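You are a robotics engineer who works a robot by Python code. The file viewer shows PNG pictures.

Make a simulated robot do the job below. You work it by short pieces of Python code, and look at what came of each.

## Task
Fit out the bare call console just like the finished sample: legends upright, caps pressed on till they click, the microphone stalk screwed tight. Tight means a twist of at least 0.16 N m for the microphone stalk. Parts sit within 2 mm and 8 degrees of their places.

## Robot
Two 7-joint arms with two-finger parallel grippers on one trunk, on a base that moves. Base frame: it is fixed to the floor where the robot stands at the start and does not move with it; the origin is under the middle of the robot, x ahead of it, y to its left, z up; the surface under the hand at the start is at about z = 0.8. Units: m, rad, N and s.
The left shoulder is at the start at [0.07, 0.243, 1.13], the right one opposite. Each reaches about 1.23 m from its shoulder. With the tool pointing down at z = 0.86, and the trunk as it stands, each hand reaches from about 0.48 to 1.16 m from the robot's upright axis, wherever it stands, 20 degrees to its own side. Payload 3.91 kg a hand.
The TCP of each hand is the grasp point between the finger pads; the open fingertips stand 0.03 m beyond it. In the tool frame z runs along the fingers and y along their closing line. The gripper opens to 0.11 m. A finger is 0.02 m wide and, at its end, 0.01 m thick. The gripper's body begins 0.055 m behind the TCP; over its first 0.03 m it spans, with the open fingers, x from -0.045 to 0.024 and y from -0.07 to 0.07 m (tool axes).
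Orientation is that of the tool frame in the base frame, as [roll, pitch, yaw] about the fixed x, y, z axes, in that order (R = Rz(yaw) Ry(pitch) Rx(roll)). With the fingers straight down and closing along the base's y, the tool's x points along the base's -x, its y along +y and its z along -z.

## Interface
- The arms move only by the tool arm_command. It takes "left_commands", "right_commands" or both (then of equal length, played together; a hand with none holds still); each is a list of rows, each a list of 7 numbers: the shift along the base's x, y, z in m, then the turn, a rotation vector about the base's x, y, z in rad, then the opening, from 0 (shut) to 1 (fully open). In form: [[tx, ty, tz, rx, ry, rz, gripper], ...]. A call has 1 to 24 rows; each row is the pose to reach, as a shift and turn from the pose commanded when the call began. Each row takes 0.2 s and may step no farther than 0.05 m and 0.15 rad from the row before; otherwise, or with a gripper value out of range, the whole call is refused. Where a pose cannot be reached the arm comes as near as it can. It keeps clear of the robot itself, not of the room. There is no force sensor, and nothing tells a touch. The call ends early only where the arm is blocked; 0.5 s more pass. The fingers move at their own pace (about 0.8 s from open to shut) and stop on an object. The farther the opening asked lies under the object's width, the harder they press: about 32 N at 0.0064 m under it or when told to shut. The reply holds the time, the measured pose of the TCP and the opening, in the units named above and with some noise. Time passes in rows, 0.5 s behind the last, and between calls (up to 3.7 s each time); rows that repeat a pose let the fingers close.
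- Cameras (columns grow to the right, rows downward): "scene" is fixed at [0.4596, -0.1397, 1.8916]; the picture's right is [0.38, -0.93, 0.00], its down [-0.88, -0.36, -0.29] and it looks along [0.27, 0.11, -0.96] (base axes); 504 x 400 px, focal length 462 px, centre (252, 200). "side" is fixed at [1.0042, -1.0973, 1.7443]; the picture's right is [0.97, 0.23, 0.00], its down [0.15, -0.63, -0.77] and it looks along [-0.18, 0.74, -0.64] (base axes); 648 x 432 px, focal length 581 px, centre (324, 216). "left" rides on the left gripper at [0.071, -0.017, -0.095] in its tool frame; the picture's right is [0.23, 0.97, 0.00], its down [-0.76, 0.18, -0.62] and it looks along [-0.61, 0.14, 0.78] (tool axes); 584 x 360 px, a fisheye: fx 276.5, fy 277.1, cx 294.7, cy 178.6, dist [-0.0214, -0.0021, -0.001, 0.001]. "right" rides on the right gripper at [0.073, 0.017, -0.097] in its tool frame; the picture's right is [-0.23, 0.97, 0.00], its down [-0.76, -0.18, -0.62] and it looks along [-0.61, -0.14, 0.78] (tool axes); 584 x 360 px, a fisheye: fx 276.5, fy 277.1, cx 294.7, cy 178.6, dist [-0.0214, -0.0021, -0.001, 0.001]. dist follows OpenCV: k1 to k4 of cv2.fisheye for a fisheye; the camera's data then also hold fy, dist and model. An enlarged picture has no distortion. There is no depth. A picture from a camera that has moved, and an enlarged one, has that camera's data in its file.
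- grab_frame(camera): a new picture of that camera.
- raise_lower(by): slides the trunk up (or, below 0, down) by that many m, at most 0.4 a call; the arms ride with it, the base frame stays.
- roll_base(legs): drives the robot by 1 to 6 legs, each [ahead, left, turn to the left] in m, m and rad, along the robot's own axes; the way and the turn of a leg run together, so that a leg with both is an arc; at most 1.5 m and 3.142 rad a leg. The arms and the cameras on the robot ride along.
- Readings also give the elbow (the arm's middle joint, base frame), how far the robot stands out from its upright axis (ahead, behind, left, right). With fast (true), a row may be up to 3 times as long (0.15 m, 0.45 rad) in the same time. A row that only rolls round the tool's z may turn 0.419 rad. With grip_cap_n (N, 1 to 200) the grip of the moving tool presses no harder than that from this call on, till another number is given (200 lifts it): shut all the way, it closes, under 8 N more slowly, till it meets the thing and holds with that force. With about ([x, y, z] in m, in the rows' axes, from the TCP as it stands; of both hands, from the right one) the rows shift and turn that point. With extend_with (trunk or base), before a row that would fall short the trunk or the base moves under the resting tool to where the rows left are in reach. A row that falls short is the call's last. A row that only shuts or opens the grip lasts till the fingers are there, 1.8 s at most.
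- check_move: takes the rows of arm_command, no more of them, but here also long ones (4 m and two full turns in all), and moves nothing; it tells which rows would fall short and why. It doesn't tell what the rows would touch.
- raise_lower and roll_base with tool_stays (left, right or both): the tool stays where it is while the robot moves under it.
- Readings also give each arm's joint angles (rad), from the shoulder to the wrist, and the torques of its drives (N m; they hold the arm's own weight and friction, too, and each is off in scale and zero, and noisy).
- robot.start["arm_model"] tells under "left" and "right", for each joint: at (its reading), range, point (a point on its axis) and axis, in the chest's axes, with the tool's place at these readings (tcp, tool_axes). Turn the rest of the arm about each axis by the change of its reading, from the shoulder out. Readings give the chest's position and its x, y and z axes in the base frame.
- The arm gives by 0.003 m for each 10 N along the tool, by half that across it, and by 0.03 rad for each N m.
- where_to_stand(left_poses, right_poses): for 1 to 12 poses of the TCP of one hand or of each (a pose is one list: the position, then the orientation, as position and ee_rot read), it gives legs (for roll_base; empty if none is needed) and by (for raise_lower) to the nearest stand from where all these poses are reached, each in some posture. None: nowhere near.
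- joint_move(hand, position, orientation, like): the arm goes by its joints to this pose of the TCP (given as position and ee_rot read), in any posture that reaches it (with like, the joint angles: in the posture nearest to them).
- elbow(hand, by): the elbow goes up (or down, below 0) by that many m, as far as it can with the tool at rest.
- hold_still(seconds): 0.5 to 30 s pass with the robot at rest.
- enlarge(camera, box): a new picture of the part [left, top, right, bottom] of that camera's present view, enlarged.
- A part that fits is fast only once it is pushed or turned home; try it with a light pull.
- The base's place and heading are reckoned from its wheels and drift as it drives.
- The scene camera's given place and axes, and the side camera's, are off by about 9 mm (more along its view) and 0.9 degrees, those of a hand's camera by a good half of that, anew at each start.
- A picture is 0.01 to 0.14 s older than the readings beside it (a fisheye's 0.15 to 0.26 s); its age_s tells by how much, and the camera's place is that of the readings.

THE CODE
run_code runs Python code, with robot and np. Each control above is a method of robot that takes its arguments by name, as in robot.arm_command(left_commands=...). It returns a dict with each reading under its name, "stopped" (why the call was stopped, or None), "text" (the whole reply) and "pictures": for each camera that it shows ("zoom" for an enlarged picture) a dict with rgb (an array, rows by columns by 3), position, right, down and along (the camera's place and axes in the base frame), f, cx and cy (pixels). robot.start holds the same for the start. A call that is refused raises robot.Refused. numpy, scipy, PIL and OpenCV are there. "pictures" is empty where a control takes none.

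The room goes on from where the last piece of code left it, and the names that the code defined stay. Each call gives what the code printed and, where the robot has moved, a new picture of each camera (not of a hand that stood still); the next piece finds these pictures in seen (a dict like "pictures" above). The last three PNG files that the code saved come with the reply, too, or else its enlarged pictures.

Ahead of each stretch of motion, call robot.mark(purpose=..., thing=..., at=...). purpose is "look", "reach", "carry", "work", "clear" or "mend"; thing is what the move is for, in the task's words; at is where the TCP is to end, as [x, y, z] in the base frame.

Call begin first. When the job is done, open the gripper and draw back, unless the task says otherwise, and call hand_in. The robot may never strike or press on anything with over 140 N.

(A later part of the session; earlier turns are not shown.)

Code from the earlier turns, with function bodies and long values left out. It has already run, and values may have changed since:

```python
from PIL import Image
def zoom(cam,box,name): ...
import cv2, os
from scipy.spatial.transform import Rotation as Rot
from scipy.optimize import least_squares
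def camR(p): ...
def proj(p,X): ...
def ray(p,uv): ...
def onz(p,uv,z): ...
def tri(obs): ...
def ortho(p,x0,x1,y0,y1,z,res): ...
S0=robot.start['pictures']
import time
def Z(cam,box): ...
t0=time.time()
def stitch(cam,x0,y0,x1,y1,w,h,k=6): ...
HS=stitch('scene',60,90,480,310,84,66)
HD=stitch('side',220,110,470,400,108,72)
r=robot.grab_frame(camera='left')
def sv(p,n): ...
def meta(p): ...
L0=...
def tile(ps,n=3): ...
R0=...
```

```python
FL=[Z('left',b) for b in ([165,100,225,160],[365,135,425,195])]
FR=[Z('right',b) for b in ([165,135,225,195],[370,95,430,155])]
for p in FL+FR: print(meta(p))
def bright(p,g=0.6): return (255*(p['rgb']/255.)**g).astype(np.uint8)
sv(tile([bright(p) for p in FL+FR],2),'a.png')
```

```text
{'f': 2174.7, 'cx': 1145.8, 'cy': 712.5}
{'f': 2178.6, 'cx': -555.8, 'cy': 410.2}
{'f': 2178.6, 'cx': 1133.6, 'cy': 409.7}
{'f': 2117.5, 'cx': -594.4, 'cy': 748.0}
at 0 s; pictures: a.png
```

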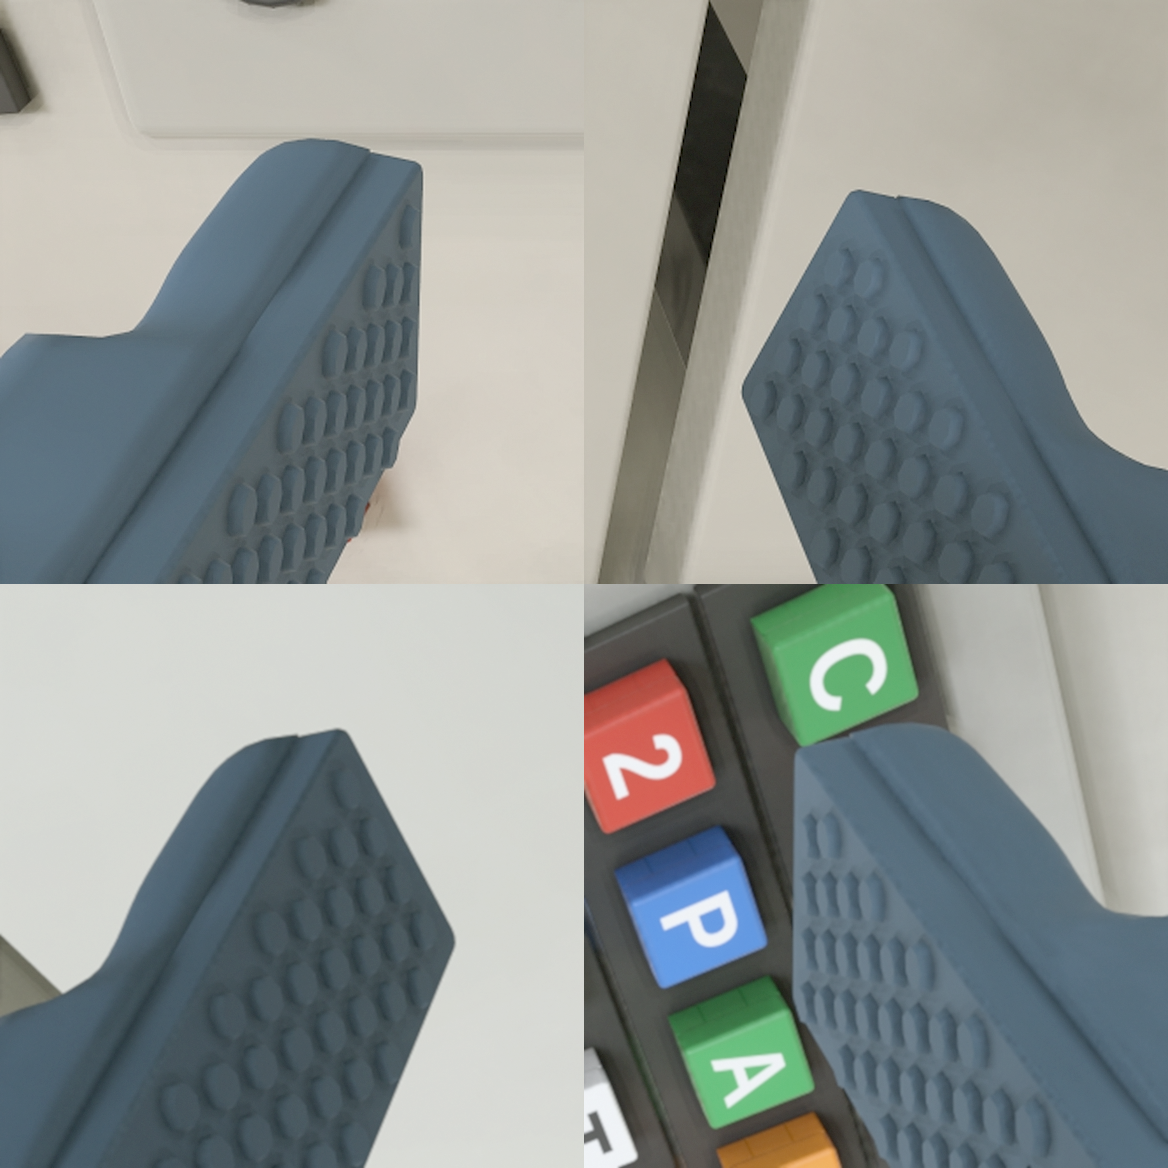

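```python
def rv(v): return Rot.from_rotvec(v).as_matrix()
def eul(e): return Rot.from_euler('xyz',e).as_matrix()
def orth(M):
    u,s,vt=np.linalg.svd(M); return u@vt
# nominal mounts: rows = camera axes in tool frame
MN={'left':(np.array([0.071,-0.017,-0.095]),orth(np.array([[0.227,0.974,0],[-0.762,0.1775,-0.623],[-0.6065,0.1415,0.782]]))),
    'right':(np.array([0.073,0.017,-0.097]),orth(np.array([[-0.227,0.974,0],[-0.762,-0.1775,-0.623],[-0.6065,-0.1415,0.782]])))}
SH={}  # shots
def addshot(name,cam,p,rd=None):
    s={'cam':cam,'pos':np.array(p['position']),'R':camR(p)}
    if cam in MN:
        t,M=MN[cam]; Rt=s['R'].T@M; s['Rt_pic']=Rt; s['t_pic']=s['pos']-Rt@t
        s['Rt_rd']=eul(rd[cam+'_ee_rot']); s['t_rd']=np.array(rd[cam+'_position']); s['grip']=rd[cam+'_grip_width']
    SH[name]=s
addshot('scene','scene',S0['scene']);addshot('side','side',S0['side'])
addshot('L0','left',S0['left'],robot.start);addshot('R0','right',S0['right'],robot.start)
for k in('L0','R0'): print(SH[k]['t_pic']-SH[k]['t_rd'],Rot.from_matrix(SH[k]['Rt_pic']@SH[k]['Rt_rd'].T).as_rotvec())
OBS=[] # (shot, point, unit ray in camera frame, sigma rad)
def cray(p,uv):
    return ray(p,uv)[0]@camR(p).T
def ob(shot,p,d,off=(0,0),sig=2.0):
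    for k,uv in d.items(): OBS.append((shot,k,cray(p,(uv[0]-off[0],uv[1]-off[1])),sig/p['f']))
ob('scene',HS,{'F':(594,133),'T':(781,264),'4':(902,274),'2':(1041,194),'P':(687,379),'TALK':(1006,405),
 'k01':(441,609),'k02':(534,623),'k03':(627,638),'k10':(323,685),'k11':(419,700),'k12':(513,714),'k13':(607,729),'k20':(300,777),'k21':(397,791),'k22':(491,806),'k23':(587,821),'kt0':(340,901),'kt1':(492,926),'stud':(769,656),'shb':(737,814),'sho':(711,938),'stalktop':(1215,1050)})
ob('scene',HS,{'C':(104,219),'B':(92,367),'A':(62,889),'3':(178,1027),'R':(391,968),'K':(522,967),'G':(507,1198),'sF':(405,457),'sG':(499,468),'s3':(594,479),'sK':(398,545),'sA':(493,556),'sT':(588,568),'s4':(391,634),'sP':(486,646),'sB':(582,659),'sC':(383,725),'s2':(480,738),'sR':(577,750),'sTALK':(702,628)},(-1260,0))
ob('side',HD,{'F':(1071,222),'P':(853,300),'T':(985,338),'4':(1002,405),'2':(1122,477),'TALK':(894,481),'B':(1016,697),'C':(1187,691),'A':(453,728),'3':(323,821),'R':(409,973),'K':(427,1077),'G':(172,1082),'sC':(647,864),'s4':(752,862),'sK':(856,860),'sF':(960,858),'s2':(651,939),'sP':(757,937),'sA':(864,935),'sG':(971,933),'sR':(654,1018),'sB':(763,1016),'sT':(873,1013),'s3':(982,1011),'sTALK':(828,1115),
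 'k00':(587,121),'k01':(587,164),'k02':(586,210),'k03':(586,257),'k10':(508,122),'k11':(506,165),'k12':(504,211),'k13':(502,258),'k20':(428,122),'k21':(425,165),'k22':(421,211),'k23':(418,258),'stud':(588,329),'shb':(440,331),'sho':(326,331),'stalktop':(220,480)})
ob('L0',L0[0],{'sho':(96,83),'shb':(151,296),'stud':(210,519),'kt1':(411,45),'k23':(339,250),'k22':(472,250),'k13':(362,393),'k12':(485,393),'k03':(382,516),'k02':(497,516)})
ob('L0',L0[1],{'k21':(845,205),'k20':(995,205),'k11':(849,368),'k10':(988,368),'k01':(853,507),'k00':(982,507)},(584,0))
ob('L0',L0[2],{'P':(1495,286),'4':(1339,397),'T':(1447,390),'2':(1256,468),'F':(1648,467)},(1168,0))
ob('L0',L0[5],{'G':(1218,975),'3':(1410,1036),'K':(1324,1088),'R':(1366,1079),'A':(1498,1091),'stalktop':(1326,974)},(1168,584),1.0)
ob('R0',R0[0],{'G':(102,138),'R':(372,338),'K':(225,445)})
ob('R0',R0[1],{'sR':(773,212),'s2':(881,163),'sC':(996,113),'sB':(809,298),'sP':(913,251),'sT':(842,376),'sA':(941,340),'s3':(871,448),'sG':(967,411),'sTALK':(709,385)},(584,0))
ob('R0',R0[3],{'A':(85,911),'TALK':(341,1068),'4':(414,1101),'T':(505,1064),'stalktop':(295,631)},(0,584),1.5)
ob('R0',R0[4],{'3':(706,967),'P':(1009,1014),'F':(1035,1066),'2':(873,1121),'B':(777,1127),'stud':(1012,927)},(584,584),1.)
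FOBS=[('left',+1,-1,0.11,cray(FL[0],(423,163))),('left',-1,-1,0.11,cray(FL[0],(415,409))),('left',1,1,0.11,cray(FL[1],(269,188))),('left',-1,1,0.11,cray(FL[1],(156,391))),
      ('right',1,-1,0.11,cray(FR[0],(344,143))),('right',-1,-1,0.11,cray(FR[0],(457,356))),('right',1,1,0.11,cray(FR[1],(212,167))),('right',-1,1,0.11,cray(FR[1],(209,413)))]
CAPS=list('C4KF2PAGRBT3')
GROUPS=[CAPS,['s'+c for c in CAPS],['k%d%d'%(i,j) for i in range(3) for j in range(4)]+['kt0','kt1']]
CAL={c:np.zeros(6) for c in('scene','side','left','right')}; DS={}; PT={}; FING=np.array([0.01,0.03,0.0])
def mount(cam,cal=None):
    d=(cal or CAL)[cam]; t,M=MN[cam]; return t+d[:3], rv(d[3:])@M
def toolpose(n,ds=None):
    s=SH[n]; d=(ds if ds is not None else DS).get(n,np.zeros(6))
    Rm=orth(s['Rt_pic']+s['Rt_rd']); tm=(s['t_pic']+s['t_rd'])/2
    return tm+d[:3], rv(d[3:])@Rm
def campose(n,cal=None,ds=None):
    s=SH[n]; cal=cal or CAL
    if s['cam'] in MN:
        t,Rt=toolpose(n,ds); m,M=mount(s['cam'],cal); return t+Rt@m, M@Rt.T
    d=cal[s['cam']]; return s['pos']+d[:3], rv(d[3:])@s['R']
def fix(p,n):
    q=dict(p); pos,R=campose(n); q['position']=pos; q['right'],q['down'],q['along']=R; return q
from scipy.sparse import lil_matrix
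def BA(sp=0.0007,sr=0.0015,verbose=True):
    global FING
    names=sorted({o[1] for o in OBS}); cams=list(CAL); hs=[n for n in SH if SH[n]['cam'] in MN and any(o[0]==n for o in OBS)]
    for k in names:
        if k not in PT:
            A=np.zeros((3,3));b=np.zeros(3)
            for o in OBS:
                if o[1]==k:
                    pos,R=campose(o[0]); d=o[2]@R; M=np.eye(3)-np.outer(d,d);A+=M;b+=M@pos
            A[2,2]+=1e-3;b[2]+=1e-3*0.83; PT[k]=np.linalg.solve(A,b)
    x0=np.concatenate([CAL[c] for c in cams]+[DS.get(n,np.zeros(6)) for n in hs]+[FING]+[PT[k] for k in names])
    shots=sorted({o[0] for o in OBS}); si=np.array([shots.index(o[0]) for o in OBS]); pi=np.array([names.index(o[1]) for o in OBS]); D=np.array([o[2] for o in OBS]); SG=np.array([o[3] for o in OBS])
    E1=np.cross(D,[0,1,0]);E1/=np.linalg.norm(E1,axis=1,keepdims=True);E2=np.cross(D,E1)
    def un(x):
        cal={c:x[6*i:6*i+6] for i,c in enumerate(cams)}; o=24
        ds={n:x[o+6*i:o+6*i+6] for i,n in enumerate(hs)}; o+=6*len(hs)
        return cal,ds,x[o:o+3],x[o+3:].reshape(-1,3)
    def f(x):
        cal,ds,fg,P=un(x); cp=[campose(n,cal,ds) for n in shots]
        C=np.array([c[0] for c in cp])[si];RR=np.array([c[1] for c in cp])[si]
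        v=np.einsum('nij,nj->ni',RR,P[pi]-C); v/=np.linalg.norm(v,axis=1,keepdims=True)
        r=[(v*E1).sum(1)/SG,(v*E2).sum(1)/SG]
        for c in cams: r.append(cal[c]/(np.array([.004]*3+[.006]*3) if c in MN else np.array([.008]*3+[.012]*3)))
        for n in hs: r.append(ds[n]/np.array([sp]*3+[sr]*3))
        r.append((fg-[0.01,0.03,0])/[.001,.0007,.0005])
        for c,sx,sy,w,d in FOBS:
            m,M=mount(c,cal); v=M@(np.array([sx*fg[0],sy*(w/2+fg[2]),fg[1]])-m); r.append(np.cross(v/np.linalg.norm(v),d)/0.0012)
        for g in GROUPS:
            z=P[[names.index(k) for k in g if k in names],2]; r.append((z-z.mean())/0.0002)
        return np.concatenate(r)
    res=least_squares(f,x0,loss='soft_l1',f_scale=2,x_scale=1e-3,max_nfev=40)
    cal,ds,FING,P=un(res.x); CAL.update(cal);DS.update(ds);PT.update(dict(zip(names,P)))
    e=np.hypot(res.fun[:len(OBS)],res.fun[len(OBS):2*len(OBS)])
    if verbose:
        print('rms',np.sqrt((e**2).mean()),'worst',[(OBS[i][0],OBS[i][1],round(e[i],1)) for i in np.argsort(-e)[:6]])
        for c in cams: print(c,CAL[c]*1000)
        for n in hs: print(n,DS[n]*1000)
        print('fing',FING)
    return res
res=BA()
for k in PT: print(k,PT[k])
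```

```text
[ 0.0009  0.0015 -0.0003] [ 0.0019 -0.0016 -0.0018]
[-0.001   0.0003  0.0013] [ 0.0003 -0.     -0.0008]
rms 0.37219700598485067 worst [('R0', 'sA', np.float64(1.1)), ('R0', 'sP', np.float64(0.9)), ('R0', '2', np.float64(0.8)), ('R0', 'TALK', np.float64(0.8)), ('scene', 'stalktop', np.float64(0.7)), ('side', 'T', np.float64(0.7))]
scene [  6.7925   3.8614  -1.6477  -5.4795 -10.1635  -1.0971]
side [ 7.2098  0.2243 -6.509  11.2788 -7.1095 -2.2783]
left [ 7.9541 -5.3136 -7.3501  1.2578  0.7338  4.2536]
right [ 1.5031  0.0764 -2.6544 -2.2545  1.0955  4.5681]
L0 [ 0.2291  0.0744  0.1945 -0.2217 -0.2698  0.3881]
R0 [-0.3333 -0.105  -0.1345 -0.4223  0.3292  0.3361]
fing [ 0.0094  0.0302 -0.0004]
2 [0.9576 0.1042 0.8102]
3 [ 0.6841 -0.1793  0.8102]
4 [0.9004 0.144  0.8102]
A [ 0.7189 -0.1169  0.8102]
B [ 0.9334 -0.0483  0.8102]
C [ 0.9996 -0.0286  0.8102]
F [0.911  0.294  0.8102]
G [ 0.6704 -0.3198  0.8102]
K [ 0.7582 -0.2971  0.8102]
P [0.822  0.208  0.8102]
R [ 0.738  -0.2494  0.8102]
T [0.885  0.1931 0.8102]
TALK [0.8622 0.0801 0.8096]
k00 [0.6772 0.2858 0.8371]
k01 [0.6859 0.249  0.8371]
k02 [0.6945 0.2119 0.8371]
k03 [0.7032 0.1749 0.8371]
k10 [0.6403 0.2772 0.8371]
k11 [0.649  0.2401 0.8371]
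k12 [0.6576 0.2029 0.8371]
k13 [0.6663 0.166  0.8371]
k20 [0.6031 0.2684 0.8371]
k21 [0.612  0.2313 0.8371]
k22 [0.6206 0.1943 0.8371]
k23 [0.6293 0.1571 0.8371]
kt0 [0.5647 0.2316 0.8371]
kt1 [0.5782 0.1731 0.8371]
s2 [ 0.8282 -0.2477  0.8473]
s3 [ 0.9482 -0.2559  0.8473]
s4 [ 0.8554 -0.2014  0.8473]
sA [ 0.902  -0.2287  0.8473]
sB [ 0.8743 -0.275   0.8473]
sC [ 0.8187 -0.2108  0.8473]
sF [ 0.9288 -0.1822  0.8473]
sG [ 0.9385 -0.219   0.8473]
sK [ 0.892  -0.1918  0.8473]
sP [ 0.8645 -0.238   0.8473]
sR [ 0.8378 -0.2845  0.8473]
sT [ 0.9113 -0.2653  0.8473]
sTALK [ 0.9044 -0.3148  0.847 ]
shb [0.6539 0.1042 0.8376]
sho [0.6053 0.0929 0.8377]
stalktop [ 0.6262 -0.105   0.9095]
stud [0.7173 0.1195 0.838 ]
at 0 s; pictures: none, as the robot has not moved
```

```python
from scipy.spatial import ConvexHull
from scipy.ndimage import map_coordinates, gaussian_filter
def Rz(a): return rv([0,0,a])
def boxV(lx,ly,h,b=0.0):
    V=[]
    for sx in(-1,1):
        for sy in(-1,1):
            if b>0: V+=[[sx*(lx/2-b),sy*(ly/2-b),h],[sx*lx/2,sy*ly/2,h-b],[sx*lx/2,sy*ly/2,0]]
            else: V+=[[sx*lx/2,sy*ly/2,h],[sx*lx/2,sy*ly/2,0]]
    return np.array(V)
def cylV(prof,n=36):
    a=np.arange(n)*2*np.pi/n
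    return np.vstack([np.c_[r*np.cos(a),r*np.sin(a),np.full(n,z)] for r,z in prof])
COL={'C':'g','4':'r','K':'b','F':'y','2':'r','P':'b','A':'g','G':'o','R':'y','B':'g','T':'w','3':'r','TALK':'r'}
def objmap(p,c):
    key='_om'+c
    if key not in p:
        I=p['rgb'].astype(np.float32); R,G,B=I[...,0],I[...,1],I[...,2]
        m={'r':lambda:R-G,'g':lambda:G-R,'b':lambda:B-R,'y':lambda:(R+G)/2-B,'o':lambda:R-B,'w':lambda:4*(B-(R+G)/2),'k':lambda:-(R+G+B)/3,'l':lambda:(R+G+B)/3,'s':lambda:2*(R-G)}[c]()
        p[key]=gaussian_filter(m,0.8)
    return p[key]
def fingermask(p):
    if '_fm' not in p:
        I=cv2.GaussianBlur(p['rgb'],(5,5),0); h=cv2.cvtColor(I,cv2.COLOR_RGB2HSV).astype(int)
        m=((h[...,0]>=94)&(h[...,0]<=107)&(h[...,1]>70)).astype(np.uint8)
        m=cv2.morphologyEx(m,cv2.MORPH_OPEN,np.ones((5,5),np.uint8))
        p['_fm']=cv2.dilate(m,np.ones((13,13),np.uint8))>0
    return p['_fm']
def samples(p,V,step=4):
    uv=proj(p,V); hv=ConvexHull(uv).vertices; out=[]; acc=step/2; c=uv[hv].mean(0)
    for i,j in zip(hv,np.roll(hv,-1)):
        e=uv[j]-uv[i]; L=np.linalg.norm(e); n=np.array([e[1],-e[0]])/L
        if n@(uv[i]-c)<0:n=-n
        while acc<L:
            if L<20 or 4<acc<L-4: out.append((i,j,acc/L,n[0],n[1]))
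            acc+=step
        acc-=L
    return np.array(out)
def search(p,om,uv,n,R,inv=False):
    s=np.arange(-R-1,R+1.01,0.5); t=np.c_[-n[:,1],n[:,0]]; pr=0
    for k in(-1.5,0,1.5):
        Q=uv[:,None,:]+n[:,None,:]*s[None,:,None]+k*t[:,None,:]-0.5
        pr=pr+map_coordinates(om,[Q[...,1],Q[...,0]],order=1,mode='nearest')/3
    g=-(pr[:,2:]-pr[:,:-2])*( -1 if inv else 1); s=s[1:-1]; w=g*np.exp(-0.5*(s/(1.2*R))**2)
    k=np.clip(w.argmax(1),1,len(s)-2); a=np.arange(len(k)); y0,y1,y2=g[a,k-1],g[a,k],g[a,k+1]
    d=np.clip(0.5*(y0-y2)/np.minimum(y0-2*y1+y2,-1e-6),-1,1)
    return uv+n*(s[k]+0.5*d)[:,None],y1
def fitshape(items,x0,prior,Rs=(0.003,0.0015,0.0007,0.0005),gmin=4,fm=True):
    # items: (picture, vertex function of x, colour[, keep(points3d)->mask]); prior: sigmas
    x=np.array(x0,float); x0=x.copy(); prior=np.array(prior,float)
    for R in Rs:
        M=[]
        for it in items:
            p,vf,c=it[:3]; V=vf(x); H,W=p['rgb'].shape[:2]
            dep=(V.mean(0)-p['position'])@p['along']
            if dep<=0.02: continue
            sc=p['f']/dep; S=samples(p,V); i,j,t,n=S[:,0].astype(int),S[:,1].astype(int),S[:,2:3],S[:,3:]
            X=V[i]*(1-t)+V[j]*t; uv=proj(p,X); ok=(uv[:,0]>6)&(uv[:,0]<W-6)&(uv[:,1]>6)&(uv[:,1]<H-6)
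            if len(it)>3: ok&=it[3](X)
            if ok.sum()<3: continue
            q,g=search(p,objmap(p,c.strip('-')),uv,n,max(2.0,R*sc),c[0]=='-'); ok&=g>gmin
            if fm:
                qi=np.clip(q.astype(int),0,[W-1,H-1]); ok&=~fingermask(p)[qi[:,1],qi[:,0]]
            if ok.sum()>2: M.append((p,vf,i[ok],j[ok],t[ok],n[ok],q[ok],sc))
        if not M: return None,None
        def f(x):
            r=[]
            for p,vf,i,j,t,n,q,sc in M:
                V=vf(x); r.append(((proj(p,V[i]*(1-t)+V[j]*t)-q)*n).sum(1)/max(0.7,0.00012*sc))
            r.append((x-x0)/prior*3); return np.concatenate(r)
        res=least_squares(f,x,loss='cauchy' if R<0.002 else 'soft_l1',f_scale=1.0,x_scale=np.minimum(prior,0.01)); x=res.x
    e=res.fun[:-len(x)]
    return x,{'n':len(e),'med':round(float(np.median(abs(e))),2),'M':M}
def overlay(p,Vs,size=400,pad=0.3,pts=None):
    uv=np.vstack([proj(p,V) for V in Vs]); c=(uv.max(0)+uv.min(0))/2; w=(uv.max(0)-uv.min(0)).max()*(1+pad)+8; s=size/w
    A=np.array([[s,0,size/2-s*c[0]+.5*s-.5],[0,s,size/2-s*c[1]+.5*s-.5]]); im=cv2.warpAffine(p['rgb'],A,(size,size),flags=cv2.INTER_CUBIC)
    for V in Vs:
        u=(proj(p,V)-c)*s+size/2-.5; h=u[ConvexHull(u).vertices] if len(u)>2 else u
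        cv2.polylines(im,[np.round(h*16).astype(np.int32)],True,(255,0,255),1,cv2.LINE_AA,4)
    return im
def place(V,x,y,z,yaw=0): return V@Rz(yaw).T+[x,y,z]
def sees(p,X,m=25):
    H,W=p['rgb'].shape[:2]; uv=proj(p,X)[0]; return (np.array(X)-p['position'])@p['along']>0 and m<uv[0]<W-m and m<uv[1]<H-m
def views0(): return [fix(HS,'scene'),fix(HD,'side')]+[fix(p,'L0') for p in L0]+[fix(p,'R0') for p in R0]
VW=views0()
# legend-up direction from the overhead picture (pixel direction of 'up')
UP={'F':(-.22,-1),'T':(0.03,1),'4':(.8,.55),'2':(1,-.17),'P':(-1,.33),'C':(1,.08),'B':(-1,-.08),'A':(-.8,.6),'3':(.65,-.75),'R':(-.32,-1),'K':(0,-1),'G':(1,.05),'TALK':(-.04,1)}
YAW={}
for c,u in UP.items():
    uv=proj(VW[0],PT[c])[0]; a=onz(VW[0],[uv,uv+10*np.array(u)],PT[c][2]); YAW[c]=np.arctan2(*(a[1]-a[0])[[1,0]])
ims=[];FIT={}
for c in CAPS:
    vs=[p for p in VW if sees(p,PT[c]) and p['f']>500]
    vf=lambda x:place(boxV(x[4],x[4],x[5]-x[3],0.0006),x[0],x[1],x[3],x[2])
    x,inf=fitshape([(p,vf,COL[c]) for p in vs],[PT[c][0],PT[c][1],YAW[c],0.794,0.022,0.8102],[.01,.01,.5,.01,.01,.01])
    FIT[c]=x; print(c,len(vs),x,round(np.degrees(x[2]),1),inf['n'],inf['med'])
    ims+=[overlay(p,[vf(x)],200) for p in vs[:3]]
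sv(tile(ims,7),'a.png')
```

```text
C 2 [ 0.9996 -0.0286 -1.3234  0.7952  0.0215  0.8098] -75.8 85 0.29
4 4 [ 0.9002  0.1439 -1.7259  0.7952  0.0212  0.8104] -98.9 155 0.4
K 3 [ 0.7583 -0.2972  0.3637  0.7952  0.0216  0.8099] 20.8 172 0.61
F 4 [0.9117 0.2945 0.6921 0.7951 0.0214 0.8098] 39.7 164 0.36
2 3 [ 0.9583  0.104  -1.0006  0.7951  0.0214  0.8099] -57.3 120 0.3
P 3 [0.8228 0.2086 2.3228 0.7952 0.0216 0.8098] 133.1 134 0.36
A 3 [ 0.7195 -0.1175  2.619   0.795   0.0213  0.81  ] 150.1 119 0.39
G 3 [ 0.6706 -0.3197 -1.3233  0.7953  0.0219  0.8096] -75.8 188 0.9
R 3 [ 0.7384 -0.2489  0.6949  0.7954  0.0219  0.8097] 39.8 176 0.69
B 2 [ 0.9336 -0.0483  1.8362  0.7952  0.0214  0.8099] 105.2 93 0.2
T 4 [ 0.8854  0.194  -2.6514  0.7949  0.0213  0.8102] -151.9 141 0.65
3 2 [ 0.6843 -0.1794 -0.464   0.7952  0.0214  0.8101] -26.6 99 0.3
at 0 s; pictures: a.png
```

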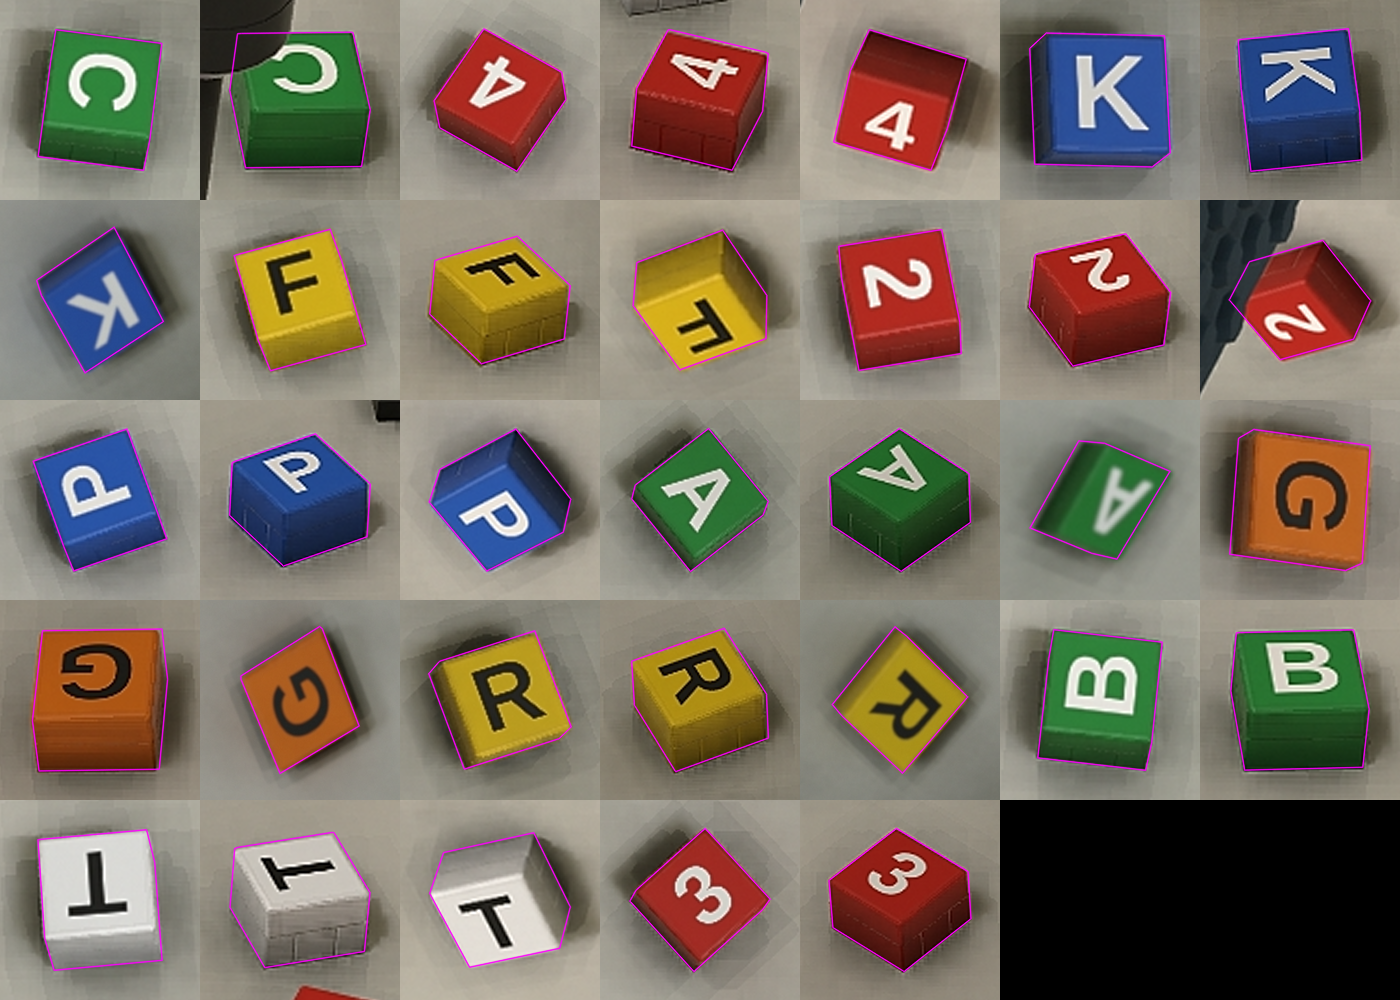

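```python
ZT=0.7947
ims=[]
def dofit(name,vf,col,x0,pr,X,keep=None,Rs=(0.004,0.002,0.0008,0.0005),show=3,vs=None):
    vs=vs or [p for p in VW if sees(p,X) and p['f']>500]
    x,inf=fitshape([(p,vf,col)+((keep,) if keep else ()) for p in vs],x0,pr,Rs,fm=False)
    FIT[name]=x; print(name,len(vs),x,inf['n'],inf['med'])
    ims.extend([overlay(p,[vf(x)],280) for p in vs[:show]]); return x
hs,hd=VW[:2]
for nm,(a,b),pp in (('st1',((306,265),(569,287)),hs),('st2',((994,650),(972,922)),hs),('st3',((912,1451),(560,1477)),hd)):
    P=onz(pp,[a,b],0.799); c=P.mean(0); yaw=np.arctan2(*(P[1]-P[0])[[1,0]]); print(nm,np.linalg.norm(P[1]-P[0]))
    dofit(nm,lambda x:place(boxV(x[4],x[5],x[6]-x[3]),x[0],x[1],x[3],x[2]),'k',[c[0],c[1],yaw,ZT,0.152,0.037,0.799],[.01,.01,.5,.005,.01,.01,.01],c,vs=[hd,VW[2+6+2]] if nm=='st3' else None)
dofit('TALK',lambda x:place(boxV(x[4],x[5],x[6]-x[3],.0006),x[0],x[1],x[3],x[2]),'r',[*PT['TALK'][:2],YAW['TALK'],ZT,0.022,0.10,0.81],[.01,.01,.5,.01,.01,.01,.01],PT['TALK'])
knob=lambda x:place(cylV([(x[3],0),(x[3],x[4]-x[2]-.001),(x[3]-.001,x[4]-x[2])]),x[0],x[1],x[2])
X,_=tri([(hs,(1260+109,486)),(hd,(884,718))]);print(X,_);dofit('ko',knob,'o',[X[0],X[1],ZT,0.0125,X[2]],[.01]*5,X,show=2)
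X,_=tri([(hs,(1260+1067,1147)),(hd,(279,1592))]);print(X,_);dofit('kb',knob,'b',[X[0],X[1],ZT,0.0125,X[2]],[.01]*5,X)
X,_=tri([(hs,(1260+568,348)),(hd,(1139,987))]);print(X,_);dofit('skb',knob,'b',[X[0],X[1],X[2]-.018,0.0125,X[2]],[.01]*5,X,show=2)
head=lambda x:place(cylV([(x[3],0),(x[3],x[5]-x[2]),(x[6],x[4]-x[2])]),x[0],x[1],x[2])
X,_=tri([(hs,(1260+15,604)),(hd,(719,626))]);print(X,_);dofit('head',head,'k',[X[0],X[1],ZT,0.013,X[2],X[2]-.008,0.007],[.01]*7,X)
X,_=tri([(hs,(1260+476,185)),(hd,(1152,585))]);print(X,_);dofit('shead',head,'k',[X[0],X[1],X[2]-.036,0.013,X[2],X[2]-.008,0.007],[.01]*7,X,show=2)
sv(tile(ims,6),'a.png')
```

```text
st1 0.11380610905260065
st1 3 [ 0.8277  0.3298 -1.2721  0.7954  0.152   0.0356  0.8012] 532 0.24
st2 0.114247449652578
st2 4 [ 0.709   0.0264 -2.818   0.7953  0.1525  0.038   0.7995] 880 0.68
st3 0.11466082154808245
st3 2 [ 0.8981 -0.4269 -2.8247  0.7969  0.1545  0.0392  0.7977] 577 0.17
TALK 4 [ 0.8609  0.0793 -2.789   0.799   0.0221  0.0994  0.8117] 332 0.32
[ 0.8846 -0.0743  0.8125] [0.0004, 0.0004]
ko 2 [ 0.8846 -0.0748  0.7953  0.0128  0.8136] 109 0.14
[ 0.7704 -0.5144  0.8124] [0.0003, 0.0003]
kb 3 [ 0.7707 -0.5153  0.7952  0.0128  0.8137] 194 0.28
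[ 1.0003 -0.2289  0.8446] [0.0002, 0.0002]
skb 3 [ 1.0004 -0.2299  0.8285  0.0128  0.847 ] 173 0.36
[ 0.8144 -0.0587  0.8339] [0.0007, 0.0007]
head 3 [ 0.814  -0.0578  0.7948  0.0138  0.8312  0.8248  0.0094] 172 0.25
[ 0.9839 -0.1659  0.9741] [0.0005, 0.0005]
shead 2 [ 0.9841 -0.1669  0.9378  0.0139  0.9744  0.967   0.0091] 154 0.23
at 0 s; pictures: a.png
```

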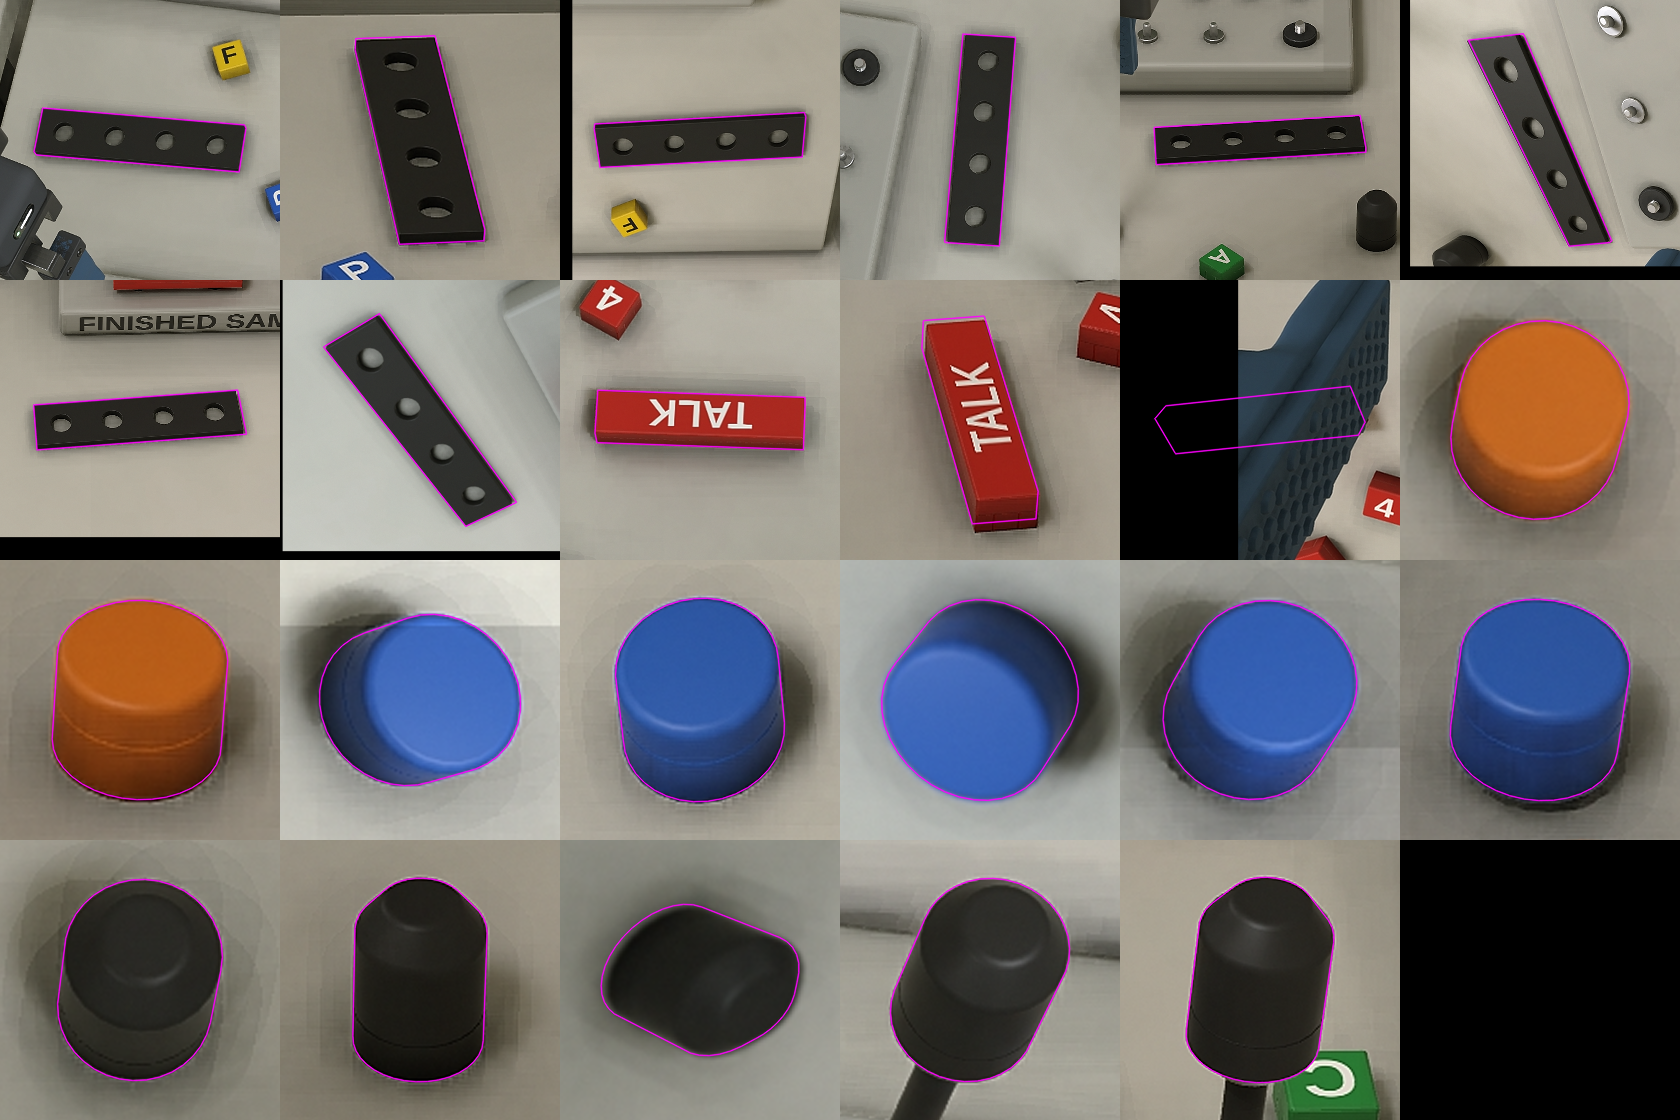

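```python
def elev(p,X,hw,z0,z1,res):
    d=np.array(X[:2])-p['position'][:2]; d/=np.linalg.norm(d); r=np.array([d[1],-d[0]])
    s=np.arange(-hw,hw,res); z=np.arange(z1,z0,-res); Sg,Zg=np.meshgrid(s,z)
    P=np.c_[X[0]+Sg.ravel()*r[0],X[1]+Sg.ravel()*r[1],Zg.ravel()]
    uv=proj(p,P).reshape(Sg.shape+(2,)).astype(np.float32)
    im=cv2.remap(p['rgb'],uv[...,0]-.5,uv[...,1]-.5,cv2.INTER_CUBIC); im=(255*(im/255.)**0.7).astype(np.uint8)
    for zz in np.arange(np.ceil(z0*200)/200,z1,0.005):
        y=int(round((z1-zz)/res)); cv2.line(im,(0,y),(12,y),(255,0,255),1); cv2.line(im,(len(s)//2-3,y),(len(s)//2+3,y),(255,0,255),1); cv2.putText(im,'%d'%round(zz*1000),(14,y+4),0,0.4,(255,0,255),1)
    return im
sv(tile([elev(hd,PT[k],0.02,0.805,0.855,0.0001) for k in('k03','stud','shb')]+[elev(hd,X,0.02,0.805,0.855,0.0001) for X in(PT['sR'],FIT['shead'],PT['sTALK'])],3),'a.png')
sv(tile([elev(hd,PT['stalktop'],0.025,0.78,0.99,0.0002),elev(hd,FIT['shead'],0.025,0.78,0.99,0.0002),elev(VW[2+5],PT['stalktop'],0.025,0.78,0.99,0.0002),elev(VW[8+3],PT['stalktop'],0.025,0.78,0.99,0.0002)],4),'b.png')
# table edge, wall foot, console corners
print('back edge',onz(hs,[(262,12),(1260,133),(2519,287)],ZT)); print('front edge',onz(hs,[(5,1055),(1260,1222)],ZT))
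print('console',tri([(hs,(871,590)),(hd,(676,402))]),tri([(hs,(789,1043)),(hd,(247,404))]))
```

```text
back edge [[ 0.9156  0.4621  0.7947]
 [ 1.0288  0.03    0.7947]
 [ 1.1675 -0.5023  0.7947]]
front edge [[ 0.4635  0.3401  0.7947]
 [ 0.5897 -0.1423  0.7947]]
console (array([0.7623, 0.0965, 0.8227]), [0.0001, 0.0001]) (array([0.5812, 0.0509, 0.824 ]), [0.0, 0.0])
at 0 s; pictures: a.png, b.png
```

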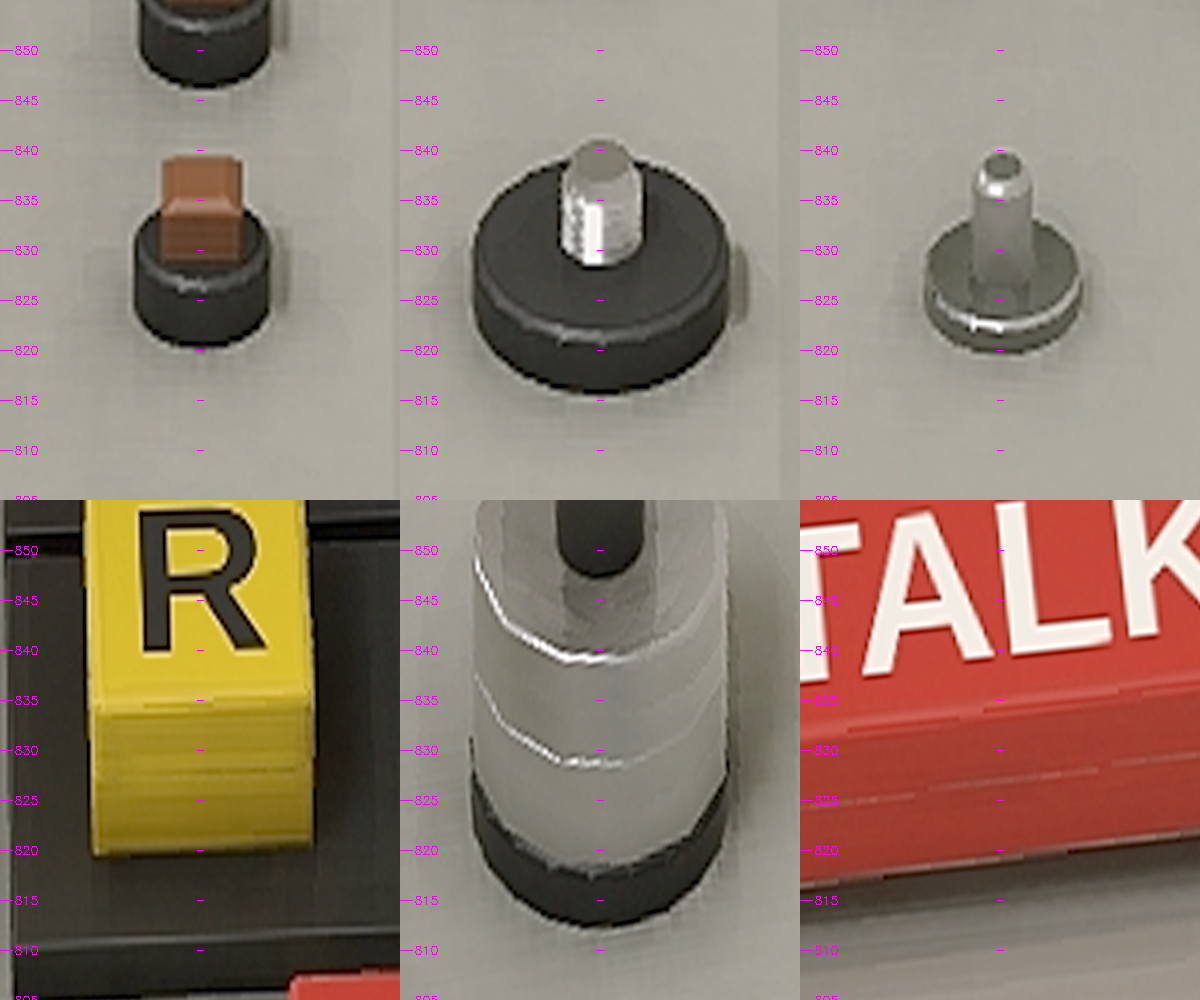

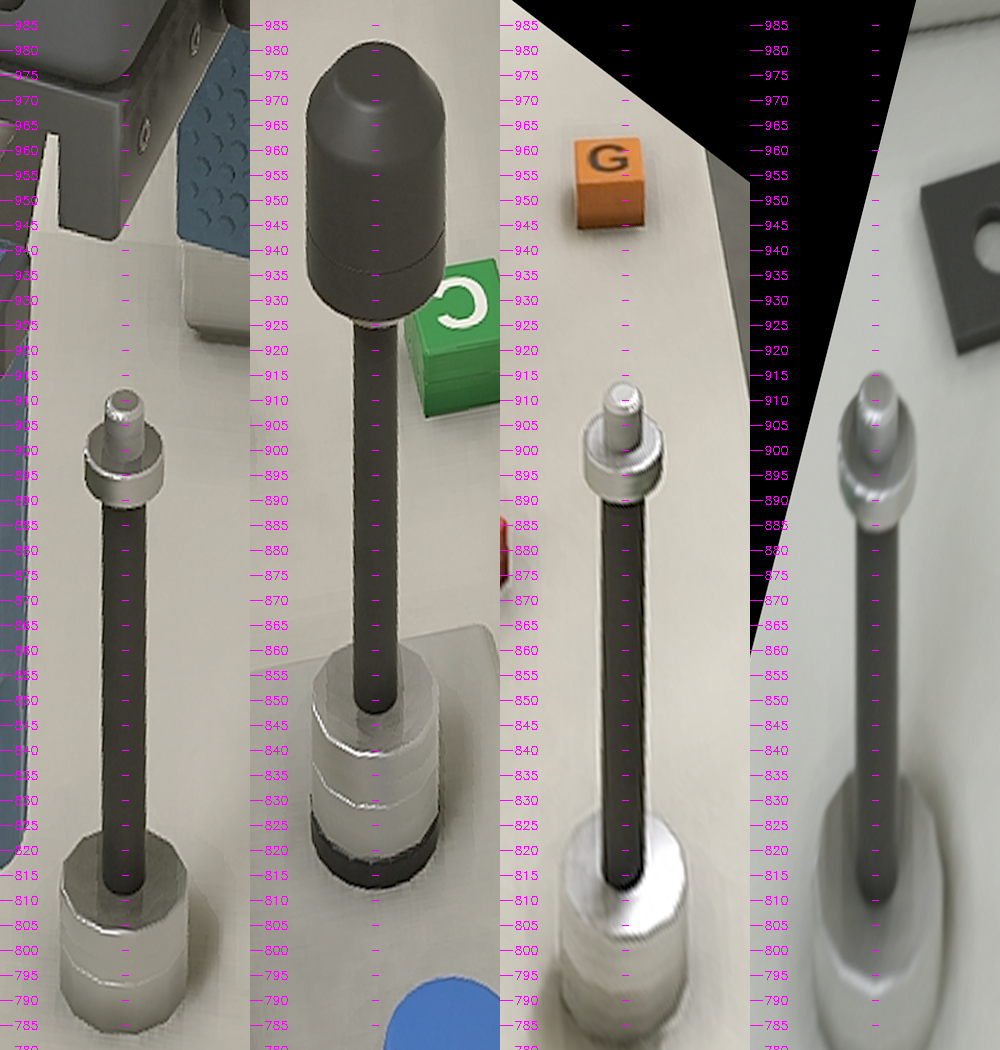

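```python
w1=Z('scene',[300,0,470,40]); w2=Z('side',[430,0,530,145]); g1=Z('side',[195,45,305,230]); g2=Z('scene',[370,175,504,300]); g3=Z('scene',[0,80,135,205]); g4=Z('side',[260,0,350,80])
def pad(p,H=432,W=648):
    im=bright(p,0.7); o=np.zeros((H,W,3),np.uint8); o[:im.shape[0],:im.shape[1]]=im; return o
sv(tile([pad(p) for p in(w1,w2,g1,g2,g3,g4)],2),'a.png')
```

```text
at 0 s; pictures: a.png
```

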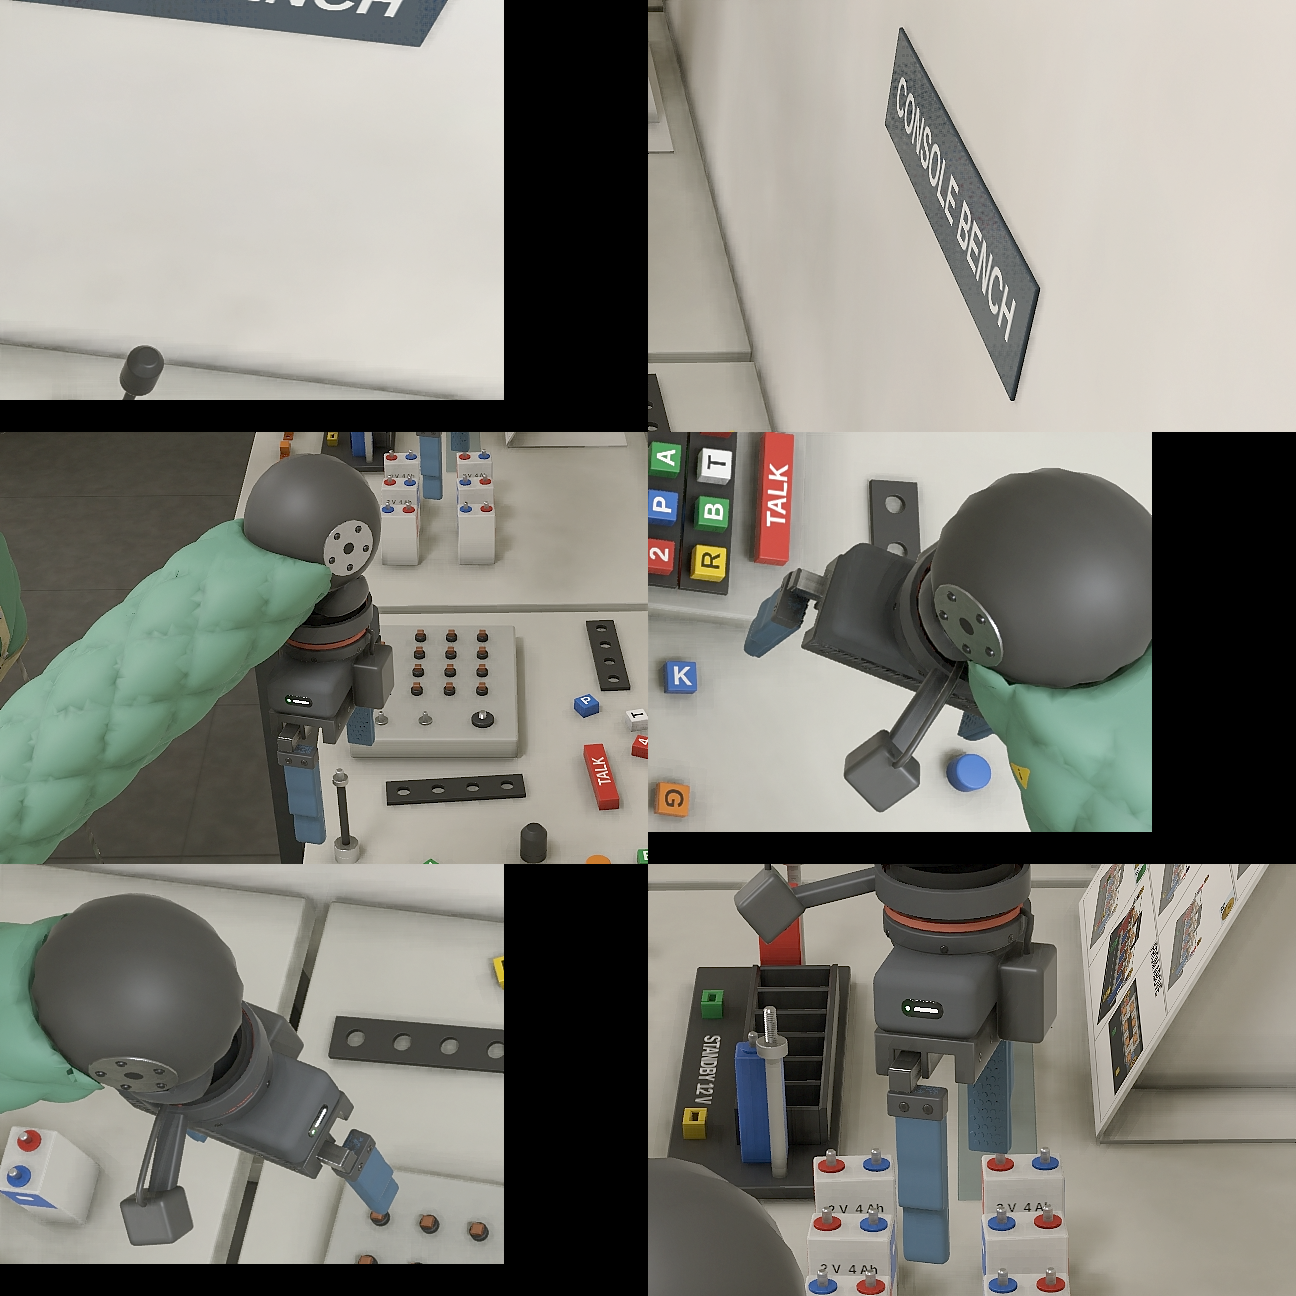

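```python
NW=np.array([0.9675,0.2527,0])
X,e=tri([(fix(w1,'scene'),(419,45)),(fix(w2,'side'),(365,399))]); print(X,e,X@NW)
def sph(c,r):
    g=np.random.RandomState(0).randn(400,3); return np.array(c)+r*g/np.linalg.norm(g,axis=1,keepdims=True)
def bx(x0,x1,y0,y1,z0,z1): return np.array([[x,y,z] for x in(x0,x1) for y in(y0,y1) for z in(z0,z1)])
def gripparts(hand,w):
    s=-1 if hand=='left' else 1; h=w/2
    P=[bx(-.024,.024,-.052,.052,-.115,-.055),bx(-.047,-.02,-.02,.02,-.115,-.066),cylV([(.04,-.115),(.04,-.16)],24),sph([0,0,-.19],.05),
       np.array([.081,s*.019,-.108])+bx(-.016,.016,-.016,.016,-.016,.016)@MN[hand][1]]
    for k in(-1,1): P+=[bx(-.01,.01,k*h,k*(h+.01),.005,.03),bx(-.012,.012,k*h,k*(h+.016),-.055,.005)]
    return P
def ovg(p,n,hand):
    t,Rt=toolpose(n); im=bright(p,0.7).copy(); im=cv2.resize(im,None,fx=1.5,fy=1.5)
    for V in gripparts(hand,0.11):
        u=proj(p,V@Rt.T+t)*1.5; cv2.polylines(im,[np.round(u[ConvexHull(u).vertices]).astype(np.int32)],True,(255,0,255),1,cv2.LINE_AA)
    o=np.zeros((648,972,3),np.uint8); o[:im.shape[0],:im.shape[1]]=im; return o
sv(tile([ovg(fix(g1,'side'),'R0','right'),ovg(fix(g2,'scene'),'R0','right'),ovg(fix(g4,'side'),'L0','left'),ovg(fix(g3,'scene'),'L0','left')],2),'a.png')
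```

```text
[ 1.1026 -0.2421  1.2167] [0.0004, 0.0004] 1.005541067590922
at 0 s; pictures: a.png
```

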